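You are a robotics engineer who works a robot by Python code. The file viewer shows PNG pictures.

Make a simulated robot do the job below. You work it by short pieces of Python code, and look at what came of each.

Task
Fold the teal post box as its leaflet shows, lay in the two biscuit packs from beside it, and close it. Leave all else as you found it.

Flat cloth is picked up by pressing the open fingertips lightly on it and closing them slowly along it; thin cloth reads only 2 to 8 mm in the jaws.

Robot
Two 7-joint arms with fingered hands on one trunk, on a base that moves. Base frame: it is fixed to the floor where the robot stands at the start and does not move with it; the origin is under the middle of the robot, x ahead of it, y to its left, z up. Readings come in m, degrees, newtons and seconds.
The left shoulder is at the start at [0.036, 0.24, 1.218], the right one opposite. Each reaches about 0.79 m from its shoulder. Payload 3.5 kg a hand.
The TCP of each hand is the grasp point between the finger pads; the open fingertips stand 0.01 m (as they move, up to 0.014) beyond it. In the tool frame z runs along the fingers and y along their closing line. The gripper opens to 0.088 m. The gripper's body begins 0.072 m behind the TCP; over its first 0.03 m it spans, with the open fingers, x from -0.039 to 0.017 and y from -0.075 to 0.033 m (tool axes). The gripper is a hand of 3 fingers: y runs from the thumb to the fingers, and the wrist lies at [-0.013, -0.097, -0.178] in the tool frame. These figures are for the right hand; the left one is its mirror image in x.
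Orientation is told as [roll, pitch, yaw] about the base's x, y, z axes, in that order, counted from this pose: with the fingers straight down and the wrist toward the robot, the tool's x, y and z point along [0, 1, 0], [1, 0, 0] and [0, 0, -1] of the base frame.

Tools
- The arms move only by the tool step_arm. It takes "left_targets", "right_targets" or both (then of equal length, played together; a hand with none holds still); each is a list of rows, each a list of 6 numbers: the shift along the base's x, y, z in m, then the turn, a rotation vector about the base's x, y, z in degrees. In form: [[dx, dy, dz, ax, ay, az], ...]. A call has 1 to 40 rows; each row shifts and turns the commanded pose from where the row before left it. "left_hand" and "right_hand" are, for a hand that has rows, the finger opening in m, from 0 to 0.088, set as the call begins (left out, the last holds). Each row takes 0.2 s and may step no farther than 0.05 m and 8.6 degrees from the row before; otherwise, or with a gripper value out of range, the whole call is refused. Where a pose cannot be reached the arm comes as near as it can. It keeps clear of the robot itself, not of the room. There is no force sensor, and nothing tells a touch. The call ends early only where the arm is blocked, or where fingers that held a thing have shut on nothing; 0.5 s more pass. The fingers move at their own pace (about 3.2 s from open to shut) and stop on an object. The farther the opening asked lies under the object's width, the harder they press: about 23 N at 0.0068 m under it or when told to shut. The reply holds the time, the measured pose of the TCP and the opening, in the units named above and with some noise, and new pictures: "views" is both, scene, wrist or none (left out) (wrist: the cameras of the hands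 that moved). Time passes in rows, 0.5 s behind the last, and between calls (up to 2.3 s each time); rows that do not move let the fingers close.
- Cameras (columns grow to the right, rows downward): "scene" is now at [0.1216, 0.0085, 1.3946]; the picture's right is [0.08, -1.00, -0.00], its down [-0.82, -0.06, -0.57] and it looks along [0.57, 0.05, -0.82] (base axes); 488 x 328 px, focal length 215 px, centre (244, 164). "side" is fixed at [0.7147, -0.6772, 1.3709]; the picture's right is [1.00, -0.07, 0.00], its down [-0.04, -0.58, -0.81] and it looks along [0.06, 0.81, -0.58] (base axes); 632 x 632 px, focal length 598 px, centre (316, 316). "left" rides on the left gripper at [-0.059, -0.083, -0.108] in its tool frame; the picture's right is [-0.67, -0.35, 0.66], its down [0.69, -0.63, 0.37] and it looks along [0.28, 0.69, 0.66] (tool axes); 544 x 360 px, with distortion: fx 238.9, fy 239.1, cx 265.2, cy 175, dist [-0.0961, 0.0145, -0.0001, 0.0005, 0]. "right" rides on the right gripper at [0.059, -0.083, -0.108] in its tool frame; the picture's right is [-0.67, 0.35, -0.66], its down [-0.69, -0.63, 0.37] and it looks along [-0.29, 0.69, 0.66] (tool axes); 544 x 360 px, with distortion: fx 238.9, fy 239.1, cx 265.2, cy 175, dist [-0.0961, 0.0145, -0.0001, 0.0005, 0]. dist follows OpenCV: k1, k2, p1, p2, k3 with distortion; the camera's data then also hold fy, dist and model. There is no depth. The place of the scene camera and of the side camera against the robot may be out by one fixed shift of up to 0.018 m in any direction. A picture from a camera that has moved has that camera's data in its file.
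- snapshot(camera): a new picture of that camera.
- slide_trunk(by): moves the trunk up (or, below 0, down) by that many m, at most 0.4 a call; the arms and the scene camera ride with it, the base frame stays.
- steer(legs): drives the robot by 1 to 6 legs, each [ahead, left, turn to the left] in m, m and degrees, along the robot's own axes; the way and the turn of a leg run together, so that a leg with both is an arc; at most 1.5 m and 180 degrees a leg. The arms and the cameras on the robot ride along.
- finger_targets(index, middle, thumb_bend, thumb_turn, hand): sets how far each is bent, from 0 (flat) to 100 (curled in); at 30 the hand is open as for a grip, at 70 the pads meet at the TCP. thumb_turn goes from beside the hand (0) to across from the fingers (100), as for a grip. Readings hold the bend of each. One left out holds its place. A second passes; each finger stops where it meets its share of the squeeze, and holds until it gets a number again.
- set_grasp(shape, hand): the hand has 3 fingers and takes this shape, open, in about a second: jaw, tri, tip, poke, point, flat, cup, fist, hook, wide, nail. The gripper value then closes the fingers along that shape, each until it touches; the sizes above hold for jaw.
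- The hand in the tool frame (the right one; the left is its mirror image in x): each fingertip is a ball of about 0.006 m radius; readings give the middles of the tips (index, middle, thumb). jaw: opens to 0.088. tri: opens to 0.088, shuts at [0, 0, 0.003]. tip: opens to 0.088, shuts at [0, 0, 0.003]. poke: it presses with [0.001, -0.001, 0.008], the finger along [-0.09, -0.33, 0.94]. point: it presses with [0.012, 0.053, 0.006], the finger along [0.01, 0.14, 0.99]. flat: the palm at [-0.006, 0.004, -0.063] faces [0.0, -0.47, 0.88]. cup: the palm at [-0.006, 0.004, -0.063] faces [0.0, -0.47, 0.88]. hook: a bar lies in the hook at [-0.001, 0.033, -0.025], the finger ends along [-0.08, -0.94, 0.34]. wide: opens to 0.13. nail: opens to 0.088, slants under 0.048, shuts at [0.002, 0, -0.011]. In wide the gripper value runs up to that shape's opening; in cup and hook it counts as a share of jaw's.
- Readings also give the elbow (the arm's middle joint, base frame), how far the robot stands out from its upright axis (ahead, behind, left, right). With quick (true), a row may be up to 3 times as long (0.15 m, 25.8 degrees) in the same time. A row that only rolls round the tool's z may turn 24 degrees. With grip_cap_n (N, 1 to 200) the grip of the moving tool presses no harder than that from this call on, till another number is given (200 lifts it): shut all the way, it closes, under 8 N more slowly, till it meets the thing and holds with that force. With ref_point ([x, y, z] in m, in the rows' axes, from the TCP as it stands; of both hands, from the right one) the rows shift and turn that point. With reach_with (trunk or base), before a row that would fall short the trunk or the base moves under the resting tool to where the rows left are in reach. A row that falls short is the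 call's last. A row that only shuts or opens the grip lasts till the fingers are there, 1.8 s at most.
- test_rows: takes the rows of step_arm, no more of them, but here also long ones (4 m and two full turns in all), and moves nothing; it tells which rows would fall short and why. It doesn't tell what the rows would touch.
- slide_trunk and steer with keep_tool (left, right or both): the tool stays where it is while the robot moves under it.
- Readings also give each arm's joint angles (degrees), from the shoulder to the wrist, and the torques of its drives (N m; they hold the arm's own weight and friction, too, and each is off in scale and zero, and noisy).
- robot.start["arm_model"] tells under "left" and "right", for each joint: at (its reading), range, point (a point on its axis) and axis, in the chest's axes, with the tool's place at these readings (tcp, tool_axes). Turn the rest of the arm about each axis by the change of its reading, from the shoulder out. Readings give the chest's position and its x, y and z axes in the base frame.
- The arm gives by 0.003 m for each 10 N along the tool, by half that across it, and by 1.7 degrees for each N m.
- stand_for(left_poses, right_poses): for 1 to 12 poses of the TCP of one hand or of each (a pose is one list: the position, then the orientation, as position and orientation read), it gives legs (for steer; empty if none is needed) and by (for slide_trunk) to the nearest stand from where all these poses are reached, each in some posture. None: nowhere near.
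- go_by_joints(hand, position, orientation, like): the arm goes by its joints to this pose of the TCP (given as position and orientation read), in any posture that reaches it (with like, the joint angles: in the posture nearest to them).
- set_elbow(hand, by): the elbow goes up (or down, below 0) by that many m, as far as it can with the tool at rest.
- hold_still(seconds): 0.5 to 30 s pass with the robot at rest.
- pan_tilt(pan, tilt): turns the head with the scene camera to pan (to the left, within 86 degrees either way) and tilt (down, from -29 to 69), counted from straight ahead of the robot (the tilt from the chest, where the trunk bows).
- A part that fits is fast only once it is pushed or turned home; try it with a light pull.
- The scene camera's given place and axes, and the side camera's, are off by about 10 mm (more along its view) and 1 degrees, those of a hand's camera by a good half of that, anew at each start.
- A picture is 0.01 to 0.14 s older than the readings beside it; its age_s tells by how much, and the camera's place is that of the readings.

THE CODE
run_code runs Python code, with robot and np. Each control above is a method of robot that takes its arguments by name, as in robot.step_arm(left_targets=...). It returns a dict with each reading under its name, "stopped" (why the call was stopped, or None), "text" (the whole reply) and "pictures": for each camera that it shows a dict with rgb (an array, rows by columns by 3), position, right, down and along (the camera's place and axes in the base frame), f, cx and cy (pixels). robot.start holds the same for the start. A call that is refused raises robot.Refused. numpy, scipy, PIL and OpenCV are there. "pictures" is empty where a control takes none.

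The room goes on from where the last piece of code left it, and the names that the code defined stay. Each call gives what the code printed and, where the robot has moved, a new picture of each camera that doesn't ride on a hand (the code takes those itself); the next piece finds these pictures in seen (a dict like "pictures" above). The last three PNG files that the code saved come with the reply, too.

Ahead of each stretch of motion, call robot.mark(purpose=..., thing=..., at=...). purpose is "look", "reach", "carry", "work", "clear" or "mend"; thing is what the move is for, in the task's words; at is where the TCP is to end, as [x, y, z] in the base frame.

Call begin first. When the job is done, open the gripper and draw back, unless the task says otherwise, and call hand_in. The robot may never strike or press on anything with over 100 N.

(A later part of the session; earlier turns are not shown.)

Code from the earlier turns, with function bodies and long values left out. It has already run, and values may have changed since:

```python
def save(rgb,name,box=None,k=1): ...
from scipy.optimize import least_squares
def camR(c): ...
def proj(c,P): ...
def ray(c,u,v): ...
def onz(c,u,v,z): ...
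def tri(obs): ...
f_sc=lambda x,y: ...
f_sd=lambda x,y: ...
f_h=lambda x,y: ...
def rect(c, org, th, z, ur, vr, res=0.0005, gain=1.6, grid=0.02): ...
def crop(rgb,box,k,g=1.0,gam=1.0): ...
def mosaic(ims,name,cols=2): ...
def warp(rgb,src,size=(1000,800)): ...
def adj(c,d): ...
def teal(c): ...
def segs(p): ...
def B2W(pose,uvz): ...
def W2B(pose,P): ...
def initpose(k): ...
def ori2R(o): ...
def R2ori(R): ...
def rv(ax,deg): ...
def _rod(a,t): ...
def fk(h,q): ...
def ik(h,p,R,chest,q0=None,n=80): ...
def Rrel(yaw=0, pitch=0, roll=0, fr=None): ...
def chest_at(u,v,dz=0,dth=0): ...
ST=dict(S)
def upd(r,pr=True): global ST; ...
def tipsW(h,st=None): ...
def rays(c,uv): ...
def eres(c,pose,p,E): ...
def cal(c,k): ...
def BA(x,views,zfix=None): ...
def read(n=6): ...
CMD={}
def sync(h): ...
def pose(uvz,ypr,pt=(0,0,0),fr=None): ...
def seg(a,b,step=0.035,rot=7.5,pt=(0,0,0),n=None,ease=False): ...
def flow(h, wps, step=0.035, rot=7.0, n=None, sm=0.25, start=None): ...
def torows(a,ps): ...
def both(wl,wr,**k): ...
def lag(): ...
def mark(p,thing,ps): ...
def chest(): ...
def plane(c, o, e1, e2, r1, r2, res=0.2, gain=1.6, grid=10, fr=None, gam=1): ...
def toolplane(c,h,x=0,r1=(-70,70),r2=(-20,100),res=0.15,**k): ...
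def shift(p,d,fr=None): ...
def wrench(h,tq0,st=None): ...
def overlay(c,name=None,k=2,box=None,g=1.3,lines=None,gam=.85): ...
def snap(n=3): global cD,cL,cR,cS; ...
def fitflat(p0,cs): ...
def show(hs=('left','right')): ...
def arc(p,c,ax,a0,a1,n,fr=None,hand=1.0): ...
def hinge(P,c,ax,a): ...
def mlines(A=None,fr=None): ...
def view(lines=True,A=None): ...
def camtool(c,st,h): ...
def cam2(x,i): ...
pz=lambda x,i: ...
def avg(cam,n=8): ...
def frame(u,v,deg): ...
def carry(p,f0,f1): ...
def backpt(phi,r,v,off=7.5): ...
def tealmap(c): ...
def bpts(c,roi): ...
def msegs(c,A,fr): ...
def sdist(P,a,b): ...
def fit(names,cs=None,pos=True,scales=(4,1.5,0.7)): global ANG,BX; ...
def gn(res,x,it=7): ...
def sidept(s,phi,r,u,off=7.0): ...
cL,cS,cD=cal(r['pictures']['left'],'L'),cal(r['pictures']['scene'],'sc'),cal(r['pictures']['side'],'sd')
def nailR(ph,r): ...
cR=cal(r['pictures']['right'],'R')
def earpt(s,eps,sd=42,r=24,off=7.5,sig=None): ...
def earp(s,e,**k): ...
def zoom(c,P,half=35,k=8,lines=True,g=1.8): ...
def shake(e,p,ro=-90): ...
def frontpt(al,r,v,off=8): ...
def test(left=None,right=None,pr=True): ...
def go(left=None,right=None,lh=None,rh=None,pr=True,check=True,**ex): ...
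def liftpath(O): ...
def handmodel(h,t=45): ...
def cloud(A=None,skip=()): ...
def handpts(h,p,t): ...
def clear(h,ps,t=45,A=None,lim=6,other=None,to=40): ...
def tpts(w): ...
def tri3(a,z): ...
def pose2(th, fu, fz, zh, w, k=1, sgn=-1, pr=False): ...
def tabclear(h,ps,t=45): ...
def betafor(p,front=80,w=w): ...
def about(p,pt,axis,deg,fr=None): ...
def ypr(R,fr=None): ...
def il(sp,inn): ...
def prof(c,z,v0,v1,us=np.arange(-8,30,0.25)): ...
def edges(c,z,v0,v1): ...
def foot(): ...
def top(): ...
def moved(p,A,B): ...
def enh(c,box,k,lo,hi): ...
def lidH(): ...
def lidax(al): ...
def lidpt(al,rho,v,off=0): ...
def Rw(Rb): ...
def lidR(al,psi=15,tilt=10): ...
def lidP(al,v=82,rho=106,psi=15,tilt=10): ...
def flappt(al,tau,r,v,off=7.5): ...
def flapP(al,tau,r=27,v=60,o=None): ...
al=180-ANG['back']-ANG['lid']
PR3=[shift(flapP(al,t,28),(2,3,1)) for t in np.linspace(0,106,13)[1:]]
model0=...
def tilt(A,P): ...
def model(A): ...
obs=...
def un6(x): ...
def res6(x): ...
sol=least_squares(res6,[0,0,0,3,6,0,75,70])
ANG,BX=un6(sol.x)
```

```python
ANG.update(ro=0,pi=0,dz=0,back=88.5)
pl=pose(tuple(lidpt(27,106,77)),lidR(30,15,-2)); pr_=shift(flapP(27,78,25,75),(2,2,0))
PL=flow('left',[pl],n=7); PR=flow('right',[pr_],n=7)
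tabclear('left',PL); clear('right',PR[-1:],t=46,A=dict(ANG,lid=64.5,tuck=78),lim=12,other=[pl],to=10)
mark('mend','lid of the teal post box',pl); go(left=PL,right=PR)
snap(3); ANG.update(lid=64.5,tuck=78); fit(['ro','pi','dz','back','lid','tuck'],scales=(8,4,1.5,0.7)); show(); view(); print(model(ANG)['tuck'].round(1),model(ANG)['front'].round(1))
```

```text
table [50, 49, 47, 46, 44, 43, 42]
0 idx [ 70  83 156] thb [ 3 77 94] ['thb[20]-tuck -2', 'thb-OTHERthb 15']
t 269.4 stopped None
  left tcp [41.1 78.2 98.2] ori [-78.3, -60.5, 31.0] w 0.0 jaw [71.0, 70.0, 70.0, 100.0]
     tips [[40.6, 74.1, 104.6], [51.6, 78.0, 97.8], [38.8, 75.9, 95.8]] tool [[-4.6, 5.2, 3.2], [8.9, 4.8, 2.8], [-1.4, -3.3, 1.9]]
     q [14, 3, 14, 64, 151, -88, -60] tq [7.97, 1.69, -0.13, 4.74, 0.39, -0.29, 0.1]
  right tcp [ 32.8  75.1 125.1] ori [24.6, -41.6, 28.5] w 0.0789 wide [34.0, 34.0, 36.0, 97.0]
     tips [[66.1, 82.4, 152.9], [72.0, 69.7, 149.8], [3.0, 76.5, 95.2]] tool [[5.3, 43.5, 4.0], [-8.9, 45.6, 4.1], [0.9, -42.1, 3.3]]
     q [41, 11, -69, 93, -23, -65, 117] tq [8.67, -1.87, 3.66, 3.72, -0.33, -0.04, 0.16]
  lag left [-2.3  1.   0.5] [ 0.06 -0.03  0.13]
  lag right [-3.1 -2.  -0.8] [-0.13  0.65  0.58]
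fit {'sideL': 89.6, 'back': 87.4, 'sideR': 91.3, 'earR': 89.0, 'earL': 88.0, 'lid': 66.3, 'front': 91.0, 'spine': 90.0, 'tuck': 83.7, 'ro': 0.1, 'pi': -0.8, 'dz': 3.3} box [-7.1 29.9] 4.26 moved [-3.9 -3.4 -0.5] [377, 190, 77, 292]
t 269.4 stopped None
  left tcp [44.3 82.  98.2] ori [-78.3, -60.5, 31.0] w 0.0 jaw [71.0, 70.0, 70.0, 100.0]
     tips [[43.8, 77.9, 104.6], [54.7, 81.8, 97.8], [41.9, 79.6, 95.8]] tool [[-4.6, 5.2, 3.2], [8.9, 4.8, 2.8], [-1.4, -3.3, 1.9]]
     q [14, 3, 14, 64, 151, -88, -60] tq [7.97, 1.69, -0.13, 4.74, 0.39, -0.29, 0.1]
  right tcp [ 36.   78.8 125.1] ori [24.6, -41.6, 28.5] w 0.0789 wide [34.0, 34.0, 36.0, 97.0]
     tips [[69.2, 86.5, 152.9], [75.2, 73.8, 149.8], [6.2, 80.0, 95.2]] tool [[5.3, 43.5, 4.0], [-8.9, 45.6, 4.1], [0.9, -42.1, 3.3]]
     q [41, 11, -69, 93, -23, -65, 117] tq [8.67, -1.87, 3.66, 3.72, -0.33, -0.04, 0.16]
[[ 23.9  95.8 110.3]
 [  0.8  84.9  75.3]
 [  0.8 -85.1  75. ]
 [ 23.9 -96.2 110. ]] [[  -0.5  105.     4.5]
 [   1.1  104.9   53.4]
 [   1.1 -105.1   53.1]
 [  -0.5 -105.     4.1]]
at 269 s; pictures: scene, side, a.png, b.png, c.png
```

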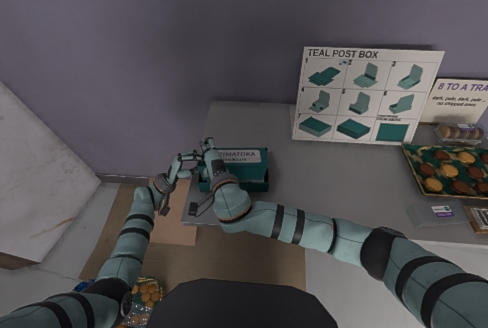

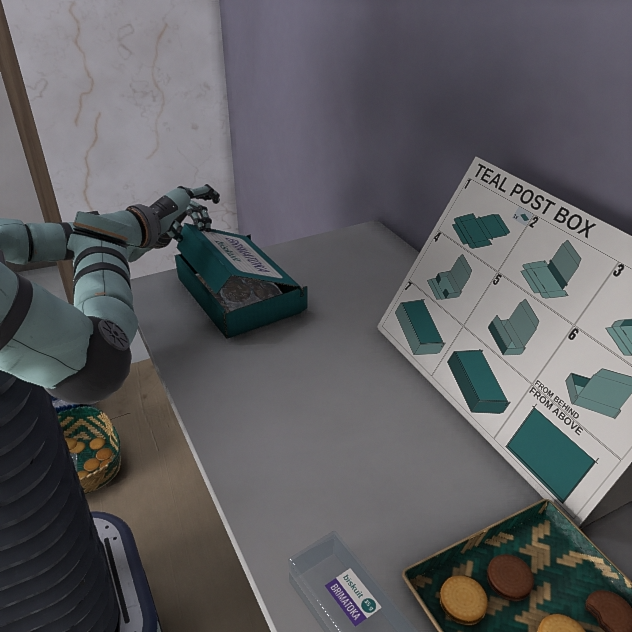

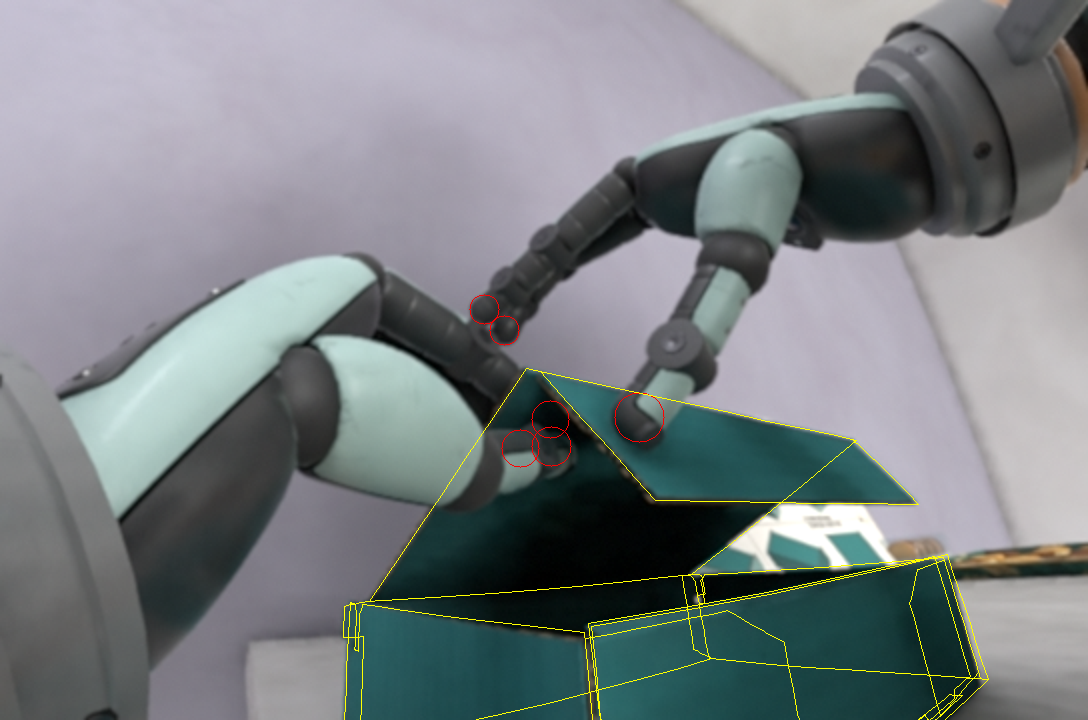

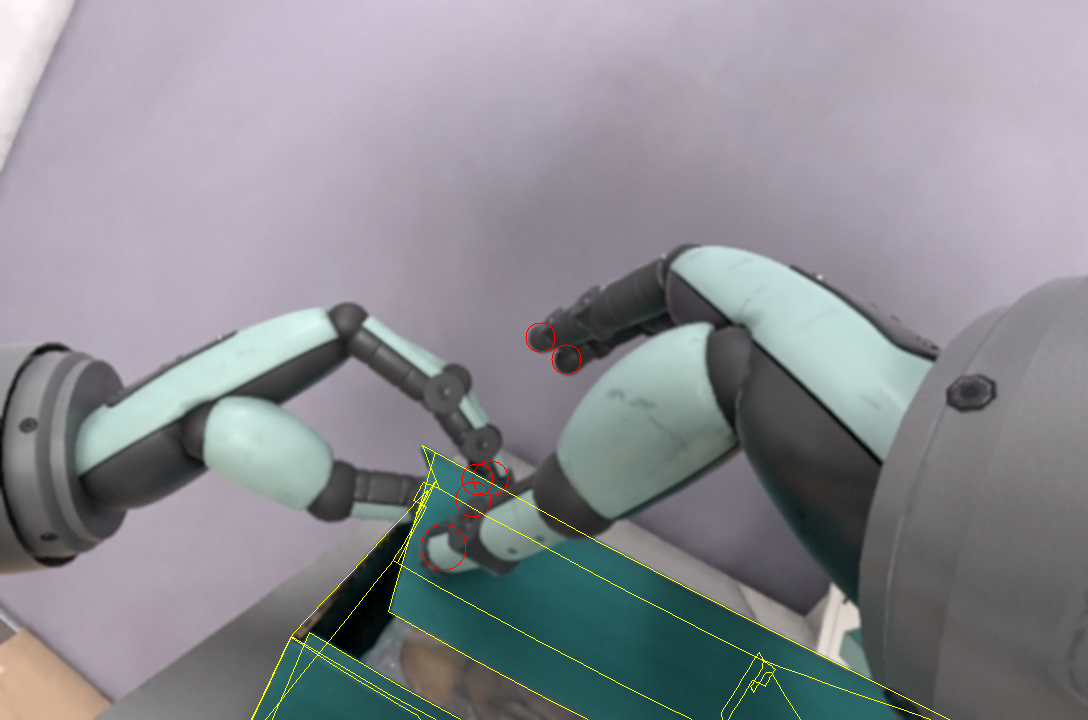

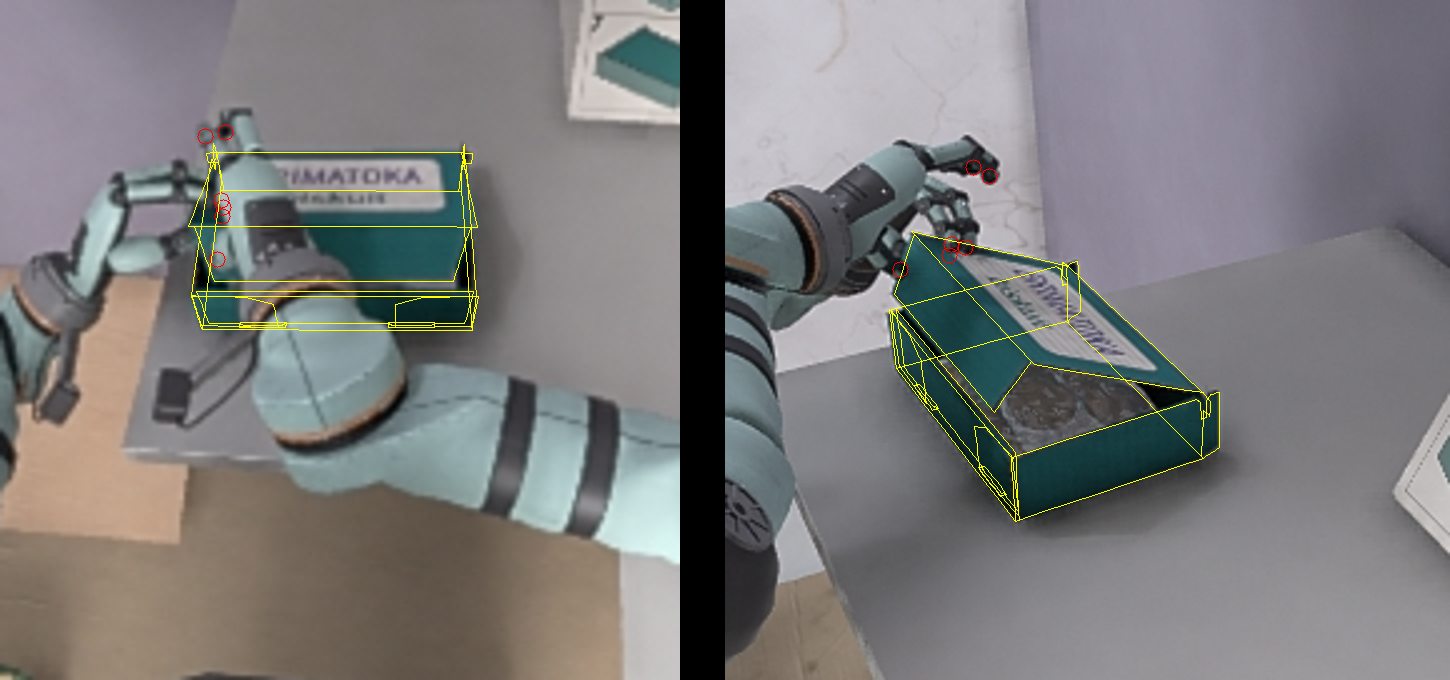

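```python
def rel(a0,t0,r0,seq):
    L=[];R=[]
    for a,t,r in seq:
        L.append(shift(about(CMD['left'],(0,0,0),(0,1,0),a-a0),lidpt(a,106,0)-lidpt(a0,106,0))); R.append(shift(CMD['right'],flappt(a,t,r,0)-flappt(a0,t0,r0,0)))
    return L,R
PL,PR=rel(27.4,83.7,22,[(27,87,22),(26.5,91,22),(25.5,96,22),(24.5,100,22),(23,104,22),(22,106,22),(21.5,107,22)])
tabclear('left',PL)
mark('work','tuck flap of the lid',PR[-1]); go(left=PL,right=PR)
snap(3); ANG.update(lid=71,tuck=103,dz=1,pi=0); fit(['ro','pi','dz','back','lid','tuck'],scales=(8,4,1.5,0.7)); show(); view(); print(model(ANG)['tuck'].round(1),model(ANG)['front'].round(1))
```

```text
table [40, 38, 35, 31, 26, 23, 21]
t 271.3 stopped None
  left tcp [41.  79.6 88.5] ori [-79.7, -66.1, 32.0] w 0.0 jaw [71.0, 70.0, 70.0, 100.0]
     tips [[39.9, 75.5, 94.9], [53.2, 79.9, 89.0], [39.9, 77.4, 84.8]] tool [[-4.6, 5.2, 3.2], [10.6, 5.4, 2.8], [-0.1, -3.9, 2.1]]
     q [17, 3, 15, 57, 156, -96, -64] tq [8.0, 2.2, 0.28, 4.8, 0.57, -0.15, 0.13]
  right tcp [ 40.9  78.9 105.4] ori [24.7, -41.5, 28.3] w 0.0755 wide [34.0, 34.0, 39.0, 98.0]
     tips [[74.3, 86.4, 133.2], [80.2, 73.8, 130.0], [10.0, 79.8, 75.9]] tool [[5.3, 43.5, 4.0], [-8.9, 45.6, 4.1], [1.0, -42.7, 2.2]]
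     q [40, 10, -70, 89, -26, -62, 120] tq [8.36, -0.25, 4.15, 2.72, -0.31, -0.29, -0.02]
  lag left [-0.9 -1.3  0.7] [-0.11  0.22 -0.13]
  lag right [-1.8 -1.8 -1.1] [-0.06  0.76  0.44]
fit {'sideL': 89.6, 'back': 89.2, 'sideR': 91.3, 'earR': 89.0, 'earL': 88.0, 'lid': 70.2, 'front': 91.0, 'spine': 90.0, 'tuck': 102.6, 'ro': -0.0, 'pi': -0.7, 'dz': 2.8} box [-5.3 28.7] 4.29 moved [ 1.8 -1.3  0. ] [349, 234, 81, 321]
t 271.3 stopped None
  left tcp [39.3 80.9 88.5] ori [-79.7, -66.1, 32.0] w 0.0 jaw [71.0, 70.0, 70.0, 100.0]
     tips [[38.2, 76.8, 94.9], [51.5, 81.2, 89.0], [38.2, 78.7, 84.8]] tool [[-4.6, 5.2, 3.2], [10.6, 5.4, 2.8], [-0.1, -3.9, 2.1]]
     q [17, 3, 15, 57, 156, -96, -64] tq [8.0, 2.2, 0.28, 4.8, 0.57, -0.15, 0.13]
  right tcp [ 39.2  80.2 105.4] ori [24.7, -41.5, 28.3] w 0.0755 wide [34.0, 34.0, 39.0, 98.0]
     tips [[72.5, 87.7, 133.2], [78.5, 75.1, 130.0], [8.3, 81.1, 75.9]] tool [[5.3, 43.5, 4.0], [-8.9, 45.6, 4.1], [1.0, -42.7, 2.2]]
     q [40, 10, -70, 89, -26, -62, 120] tq [8.36, -0.25, 4.15, 2.72, -0.31, -0.29, -0.02]
[[ 16.9  96.   97.8]
 [ 10.6  85.   56.3]
 [ 10.6 -85.   56.3]
 [ 16.9 -96.   97.8]] [[  -0.5  105.     3.6]
 [   1.   105.    52.6]
 [   1.  -105.    52.6]
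 [  -0.5 -105.     3.6]]
at 271 s; pictures: scene, side, a.png, b.png, c.png
```

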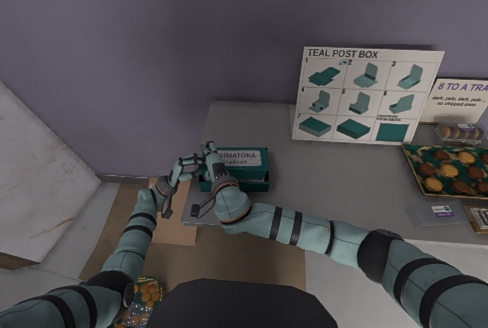

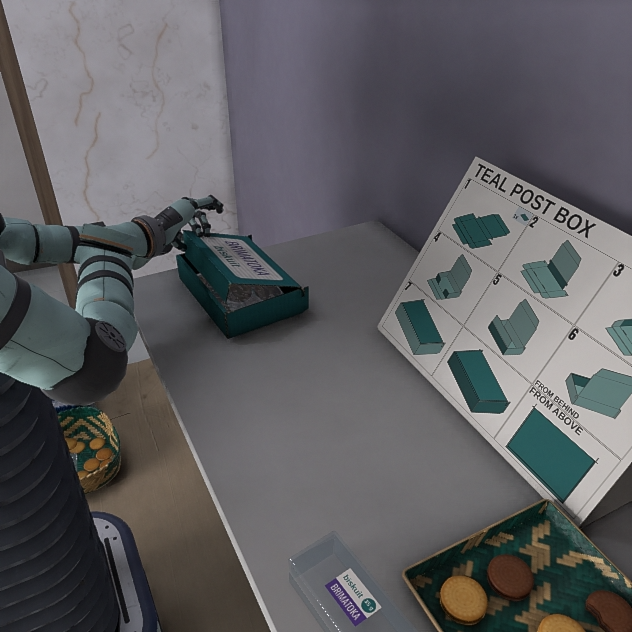

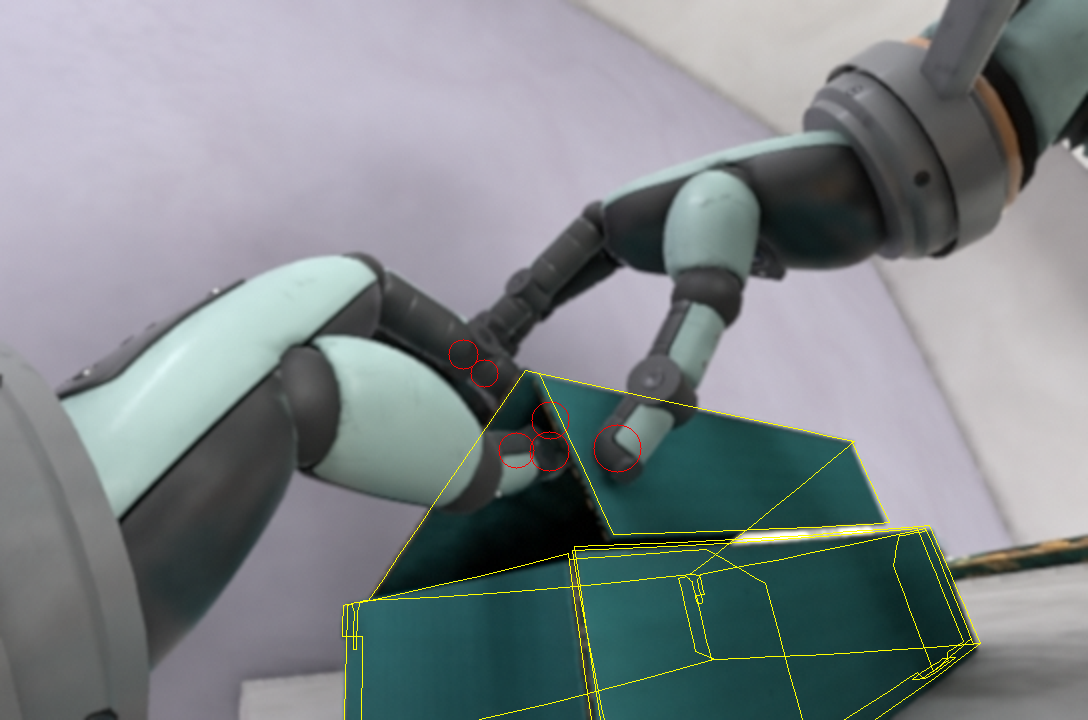

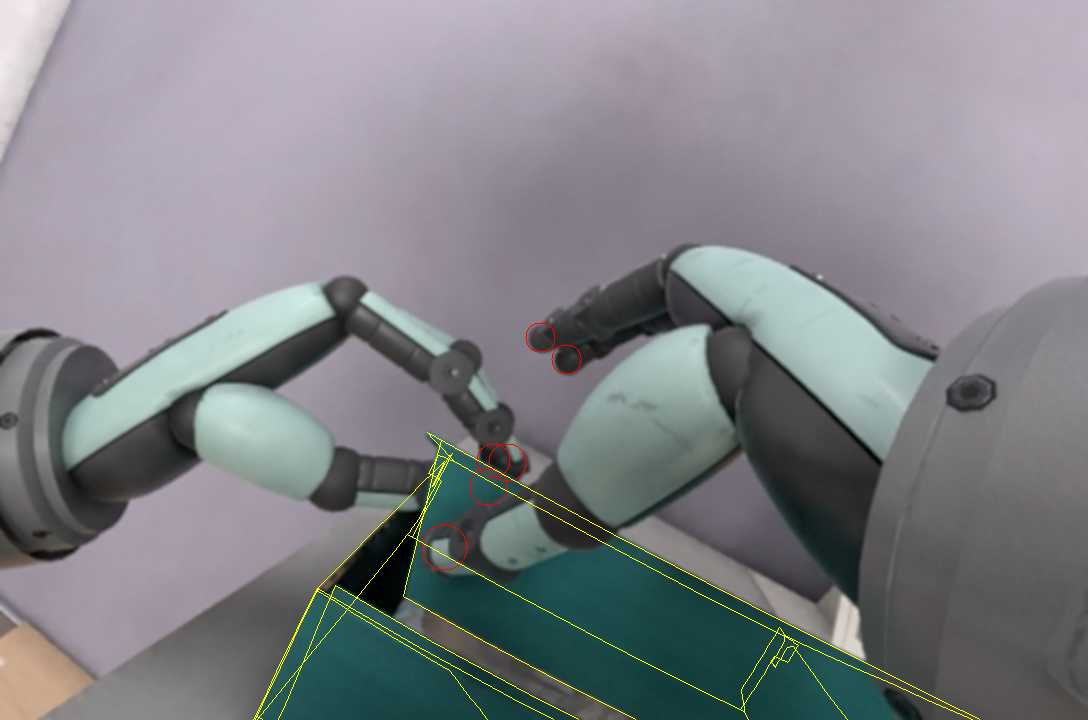

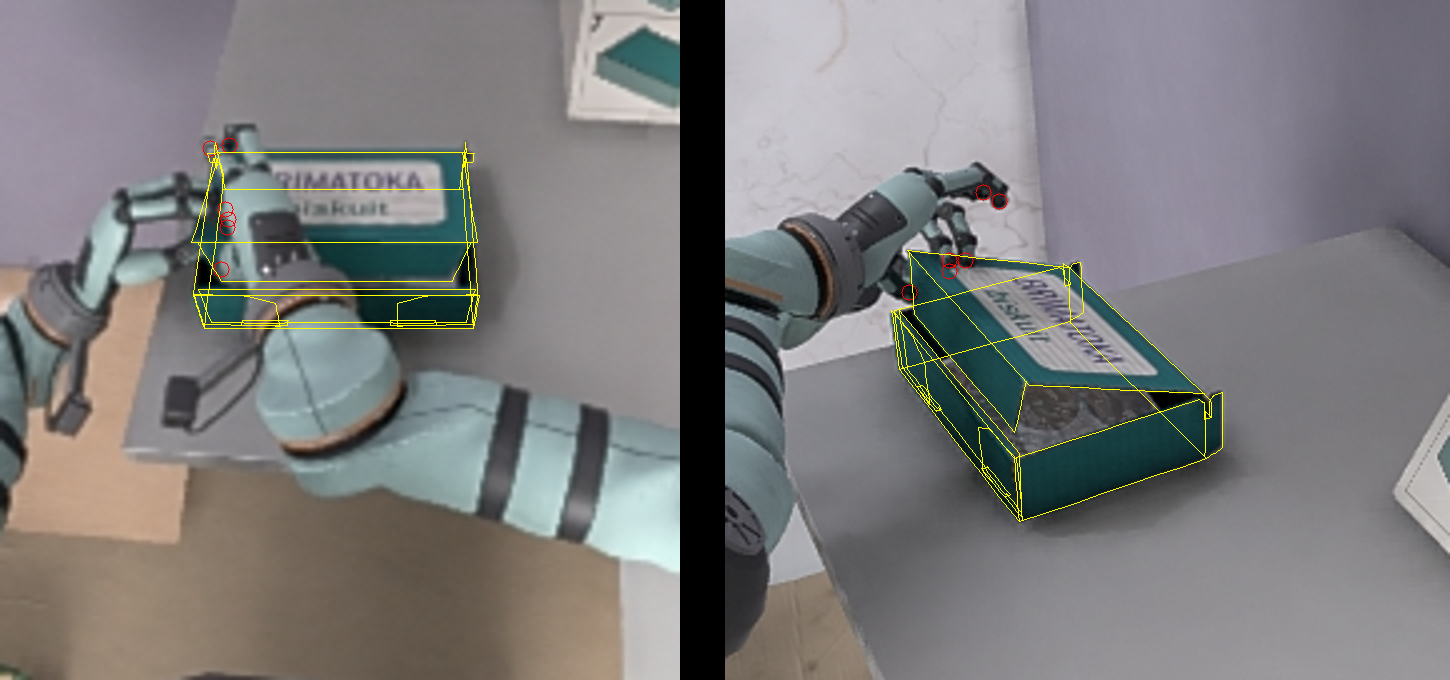

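```python
PL,PR=rel(21.3,102.6,22,[(20.8,104.5,22),(19.6,105,22),(18.2,105,22),(16.8,104,21.5),(15.6,102.5,21),(15,101,20.5)])
PL=[about(about(p,(0,0,0),(0,1,0),k),(0,0,0),(1,0,0),t) for p,k,t in zip(PL,[0,0.5,1,1.5,2,2],[0.5,1.5,3,5,7,8])]
print(rv([0,0,1],-np.degrees(BX[2]))@PL[-1][1][:,2]); tabclear('left',PL); clear('left',PL[-1:],t=6,A=dict(ANG,lid=76.5),lim=14)
go(left=PL,right=PR)
snap(3); ANG.update(lid=76.5,tuck=100); fit(['ro','pi','dz','back','lid','tuck'],scales=(8,4,1.5,0.7)); show(); view(False); print(model(ANG)['tuck'].round(1),model(ANG)['front'].round(1))
```

```text
[ 0.2629 -0.9466 -0.1869]
table [20, 19, 19, 19, 20, 21]
0 idx [35 77 83] thb [35 81 71] ['idx[20]-lid -2', 'idx-OTHERthb 10', 'mid[20]-lid -3', 'mid-OTHERidx 22', 'mid-OTHERthb 22', 'thb[20]-lid -0', 'thb[12]-tuck 5', 'thb[10]-sideL 5', 'thb[8]-earL 11', 'thb[8]-front 10', 'thb[9]-inner 9', 'thb-OTHERthb 7', 'flg-z -31']
t 273.0 stopped None
  left tcp [36.6 80.2 77.9] ori [-57.9, -69.7, 11.6] w 0.0 jaw [70.0, 70.0, 70.0, 100.0]
     tips [[35.2, 76.0, 82.2], [49.4, 80.8, 78.1], [35.5, 79.1, 71.9]] tool [[-3.9, 3.9, 2.8], [11.7, 4.4, 2.8], [0.4, -5.9, 1.9]]
     q [16, 4, 14, 59, 151, -96, -68] tq [7.61, 3.15, 0.56, 3.56, 0.27, -0.14, 0.04]
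  right tcp [36.  81.3 91.9] ori [24.7, -41.6, 28.3] w 0.075 wide [34.0, 34.0, 40.0, 98.0]
     tips [[69.2, 88.8, 119.7], [75.2, 76.1, 116.6], [5.1, 81.4, 61.9]] tool [[5.3, 43.5, 4.0], [-8.9, 45.6, 4.1], [0.1, -43.0, 2.2]]
     q [40, 10, -71, 87, -29, -62, 122] tq [8.9, -1.33, 4.43, 3.31, -0.51, -0.44, 0.08]
  lag left [ 0.1 -1.9  1.2] [-0.27  0.31  0.04]
  lag right [-2.6 -0.8 -1.8] [-0.05  0.66  0.44]
fit {'sideL': 89.6, 'back': 83.2, 'sideR': 91.3, 'earR': 89.0, 'earL': 88.0, 'lid': 81.2, 'front': 91.0, 'spine': 90.0, 'tuck': 92.4, 'ro': 0.1, 'pi': -0.0, 'dz': 0.5} box [-7.5 28.8] 4.3 moved [-2.2  0.3  0. ] [289, 160, 118, 282]
t 273.0 stopped None
  left tcp [38.8 79.9 77.9] ori [-57.9, -69.7, 11.6] w 0.0 jaw [70.0, 70.0, 70.0, 100.0]
     tips [[37.3, 75.7, 82.2], [51.6, 80.4, 78.1], [37.7, 78.7, 71.9]] tool [[-3.9, 3.9, 2.8], [11.7, 4.4, 2.8], [0.4, -5.9, 1.9]]
     q [16, 4, 14, 59, 151, -96, -68] tq [7.61, 3.15, 0.56, 3.56, 0.27, -0.14, 0.04]
  right tcp [38.2 81.  91.9] ori [24.7, -41.6, 28.3] w 0.075 wide [34.0, 34.0, 40.0, 98.0]
     tips [[71.4, 88.5, 119.7], [77.4, 75.8, 116.6], [7.3, 81.1, 61.9]] tool [[5.3, 43.5, 4.0], [-8.9, 45.6, 4.1], [0.1, -43.0, 2.2]]
     q [40, 10, -71, 87, -29, -62, 122] tq [8.9, -1.33, 4.43, 3.31, -0.51, -0.44, 0.08]
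[[ 17.4  95.9  85. ]
 [  7.8  84.9  44.1]
 [  7.8 -85.1  43.8]
 [ 17.4 -96.1  84.7]] [[  -0.5  105.     1.7]
 [   0.4  104.9   50.7]
 [   0.4 -105.1   50.3]
 [  -0.5 -105.     1.3]]
at 273 s; pictures: scene, side, a.png, b.png, c.png
```

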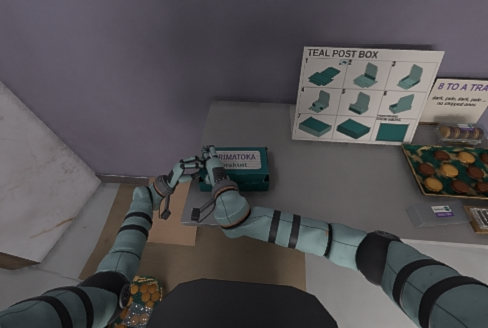

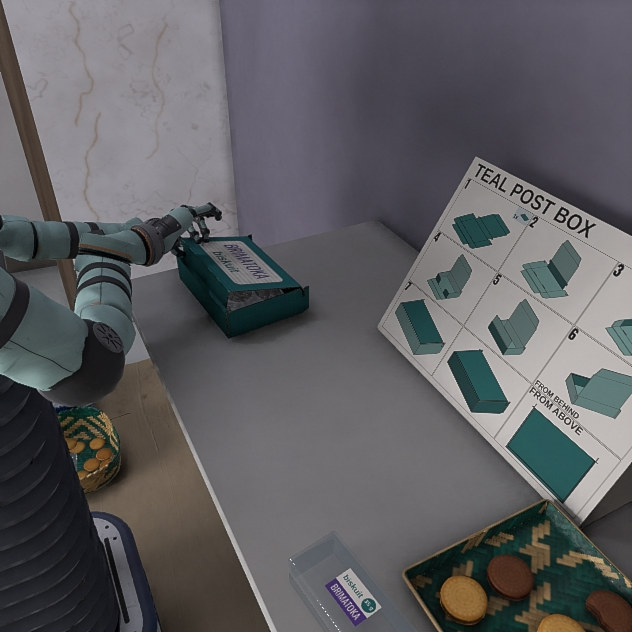

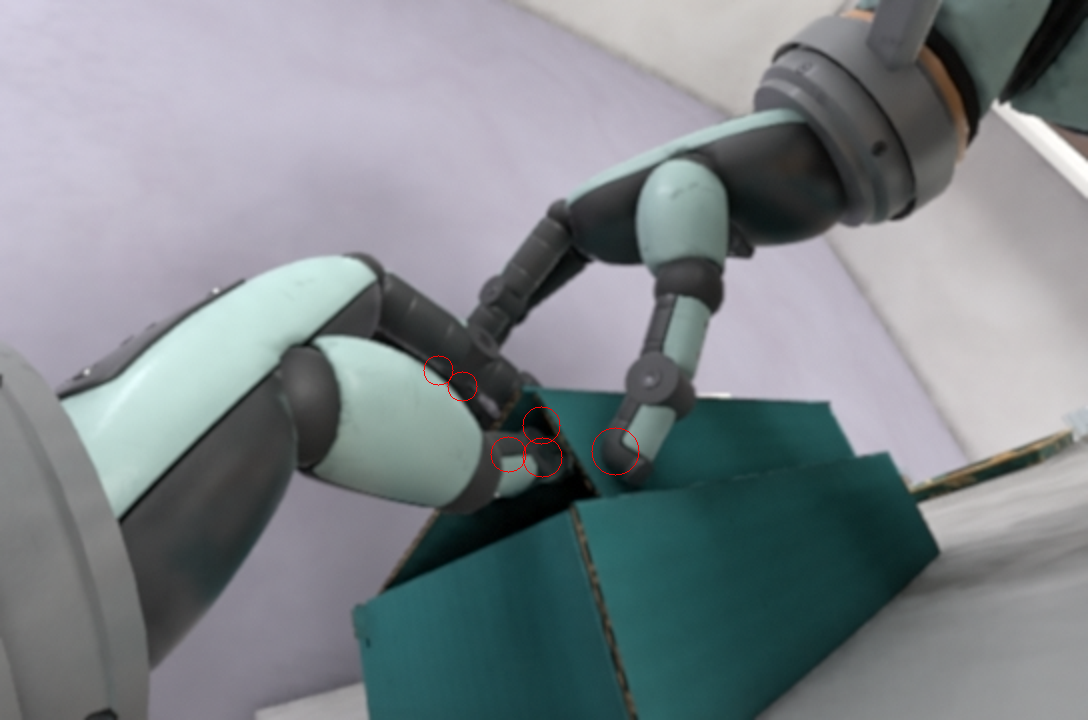

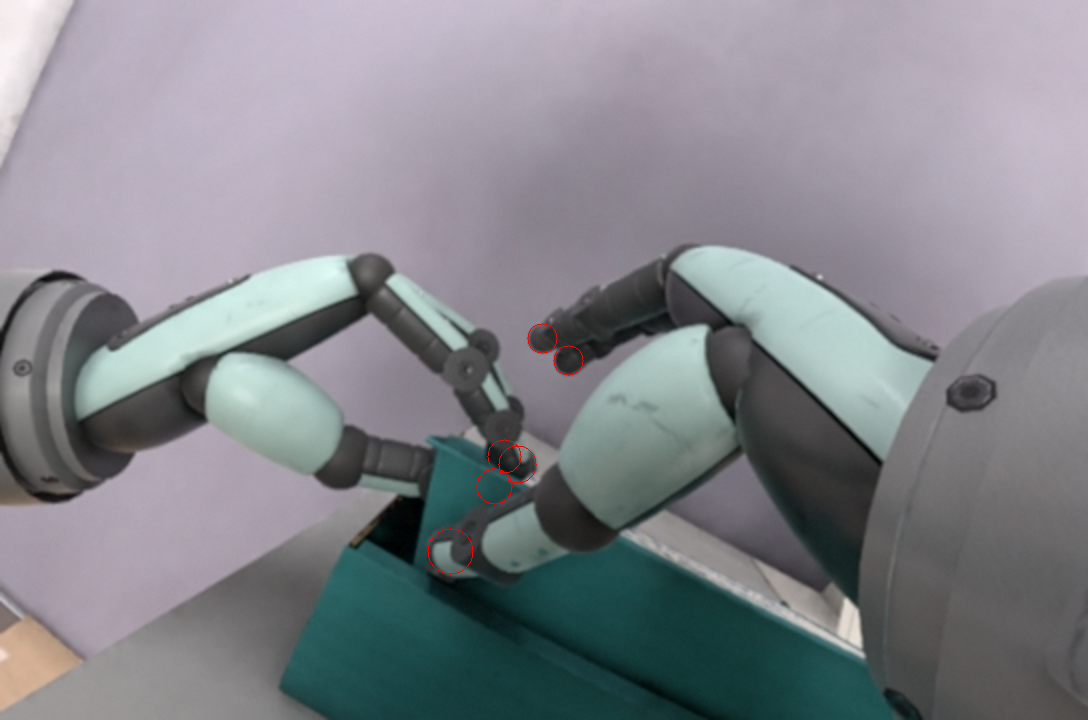

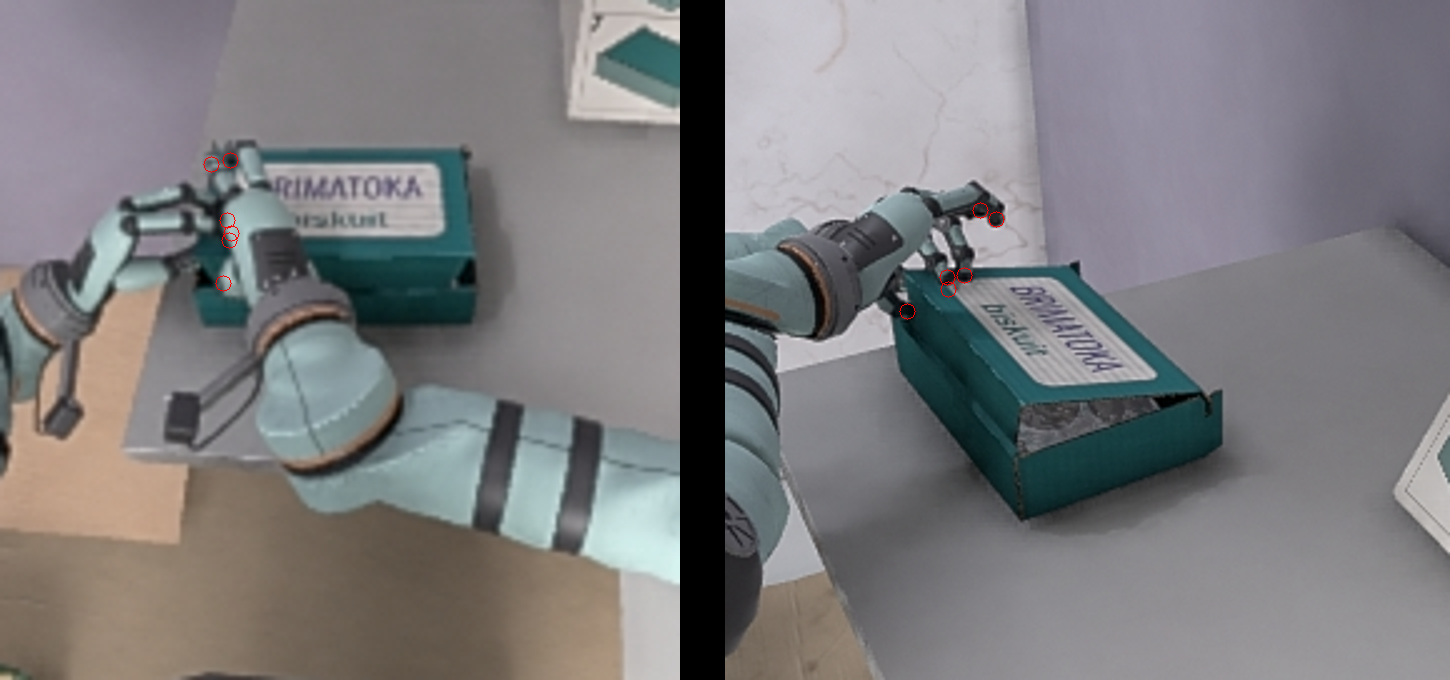

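```python
ANG.update(back=88,lid=76.5,ro=0,pi=0,dz=0.5); BX[:2]=B2W(BX,[(2,0,0)])[0][:2]
FP=(-2,44.5,4); OP=(16,20,3)
tp=pose(tuple(lidpt(15.5,111,0,9.5)),OP,FP)
PR=flow('right',[shift(CMD['right'],(-14,-22,3)),shift(pose(tuple(lidpt(15.5,108,8,9.5)),(16,25,5),FP),(0,0,14)),tp],step=0.014,rot=5); print(len(PR))
clear('right',PR,t=44,lim=8,to=8)
mark('reach','lid of the teal post box',tp); go(right=PR)
snap(2); mosaic([overlay(cL,None,2.5,(150,100,500,360),1.5,None),overlay(cD,None,4,(150,180,330,345),1.7,None)],'a.png')
```

```text
10
0 idx [ 68  82 124] thb [ 3 75 64] ['idx-OTHERmid 18', 'thb[20]-tuck -2', 'thb[20]-earL 8', 'thb[20]-front 6', 'thb[20]-inner 6', 'thb-OTHERthb 16']
1 idx [ 62  73 125] thb [-2 67 65] ['thb[20]-tuck 3', 'thb[20]-front 7']
2 idx [ 57  64 125] thb [-8 57 66] []
3 idx [ 53  55 121] thb [-15  44  65] []
4 idx [ 48  45 117] thb [-22  30  65] []
5 idx [ 44  35 112] thb [-29  17  66] []
6 idx [ 39  25 108] thb [-36   4  66] []
7 idx [ 35  17 103] thb [-41  -7  66] []
8 idx [33 11 96] thb [-45 -15  63] []
9 idx [31  6 90] thb [-48 -20  60] ['idx[20]-lid 2', 'mid[20]-lid 3']
t 275.6 stopped None
  right tcp [-11.9 -10.1  74.5] ori [3.3, -19.4, 41.4] w 0.0801 wide [33.0, 33.0, 35.0, 98.0]
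     tips [[29.3, 6.3, 86.1], [33.4, -7.1, 85.3], [-53.4, -21.1, 56.7]] tool [[5.1, 45.4, 4.0], [-8.9, 45.6, 4.1], [-0.1, -46.4, 2.5]]
     q [41, 23, -68, 109, 15, -83, 95] tq [9.08, -0.38, 4.24, 3.19, -0.35, -0.07, 0.17]
  lag left [-1.8 -1.4  1.9] [-0.29  0.21  0.04]
  lag right [-3.4 -1.  -2.5] [-0.09  0.57 -0.06]
at 276 s; pictures: scene, side, a.png
```

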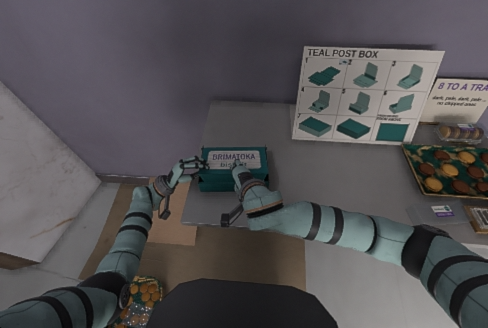

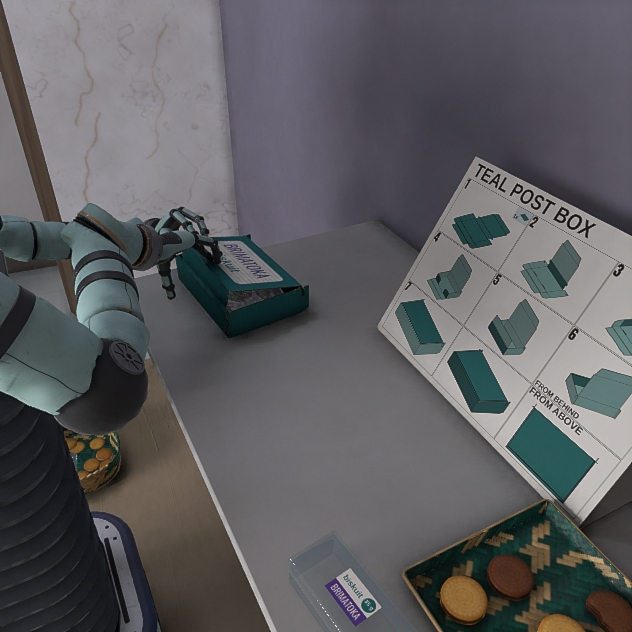

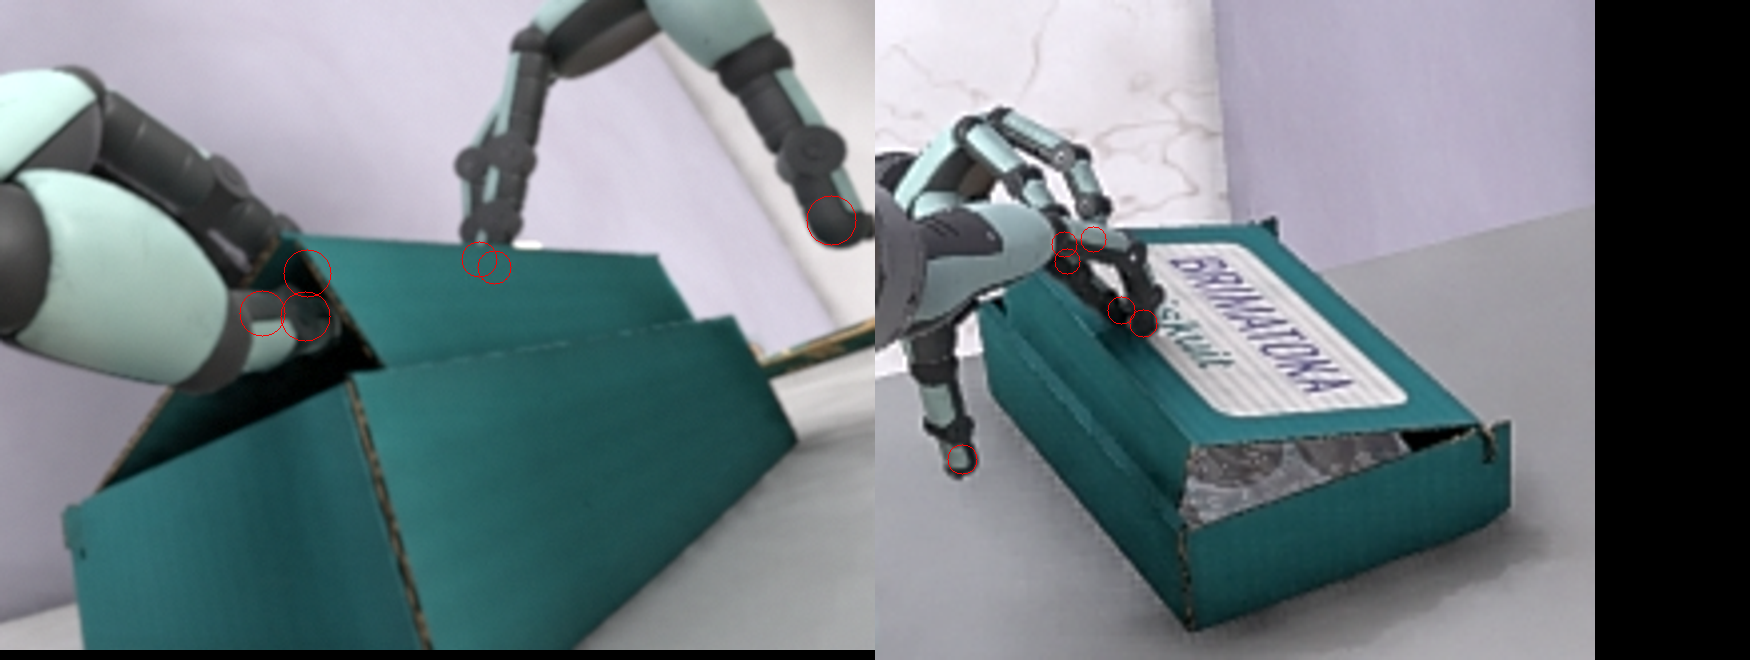

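```python
c0=CMD['left']; out=about(shift(c0,(-14,62,16)),(0,0,0),(1,0,0),6)
PL=[shift(c0,(0,0,1.2)),shift(c0,(0,0,2)),shift(c0,(0,1,2))]; PL+=flow('left',[shift(c0,(-5,34,2.5)),out],n=6,start=PL[-1])
tabclear('left',PL)
mark('clear','lid of the teal post box',out); go(left=PL,lh=0.013)
snap(2); cL0=cL
PR=[pose(tuple(lidpt(a,111,0,9.0)),OP,FP) for a in (14.5,13,11,9,7,5,3.2,1.8,0.8,0.3)]
mark('work','lid of the teal post box',PR[-1]); tqR=np.array(ST['right_joint torques']); go(right=PR); print(wrench('right',tqR))
snap(3); ANG.update(lid=91,tuck=90); fit(['back','lid']); view(False)
```

```text
table [21, 22, 23, 29, 38, 50, 65, 78, 89]
t 277.9 stopped None
  left tcp [ 21.5 144.4  92.6] ori [-42.6, -67.3, -2.9] w 0.015 jaw [64.0, 64.0, 63.0, 100.0]
     tips [[21.1, 137.6, 103.6], [35.0, 143.0, 99.7], [17.6, 145.3, 78.7]] tool [[-5.5, 11.3, 3.1], [9.9, 11.4, 2.8], [0.4, -14.3, 2.2]]
     q [11, 12, 15, 69, 150, -96, -60] tq [8.19, 4.63, 1.35, 4.55, 0.58, 0.07, -0.02]
  lag left [-1.4  0.6 -0.1] [-0.2   0.4  -0.17]
  lag right [-3.7 -1.4 -2.4] [-0.09  0.57 -0.06]
t 280.2 stopped None
  right tcp [-18.  -11.9  46.2] ori [3.3, -19.5, 41.4] w 0.0781 wide [34.0, 34.0, 35.0, 98.0]
     tips [[23.2, 4.2, 59.5], [27.7, -9.5, 58.0], [-59.5, -22.8, 28.4]] tool [[4.9, 45.9, 2.4], [-9.6, 46.2, 3.3], [-0.1, -46.4, 2.5]]
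     q [39, 23, -70, 106, 10, -78, 96] tq [8.59, -0.45, 3.6, 2.89, -0.22, 0.08, 0.2]
  lag left [-1.3  0.4 -0.2] [-0.2   0.4  -0.07]
  lag right [-2.9 -2.7 -1.6] [-0.06  0.48 -0.06]
(array([ 0.6, -0.8,  1.5]), array([-0.  ,  0.17,  0.13]))
fit {'sideL': 89.6, 'back': 86.2, 'sideR': 91.3, 'earR': 89.0, 'earL': 88.0, 'lid': 92.2, 'front': 91.0, 'spine': 90.0, 'tuck': 90.0, 'ro': 0.0, 'pi': 0.0, 'dz': 0.5} box [-5.1 29.4] 5.43 moved [0.4 0.4 1.1] [272, 349, 160, 209]
at 280 s; pictures: scene, side, a.png, b.png, c.png
```

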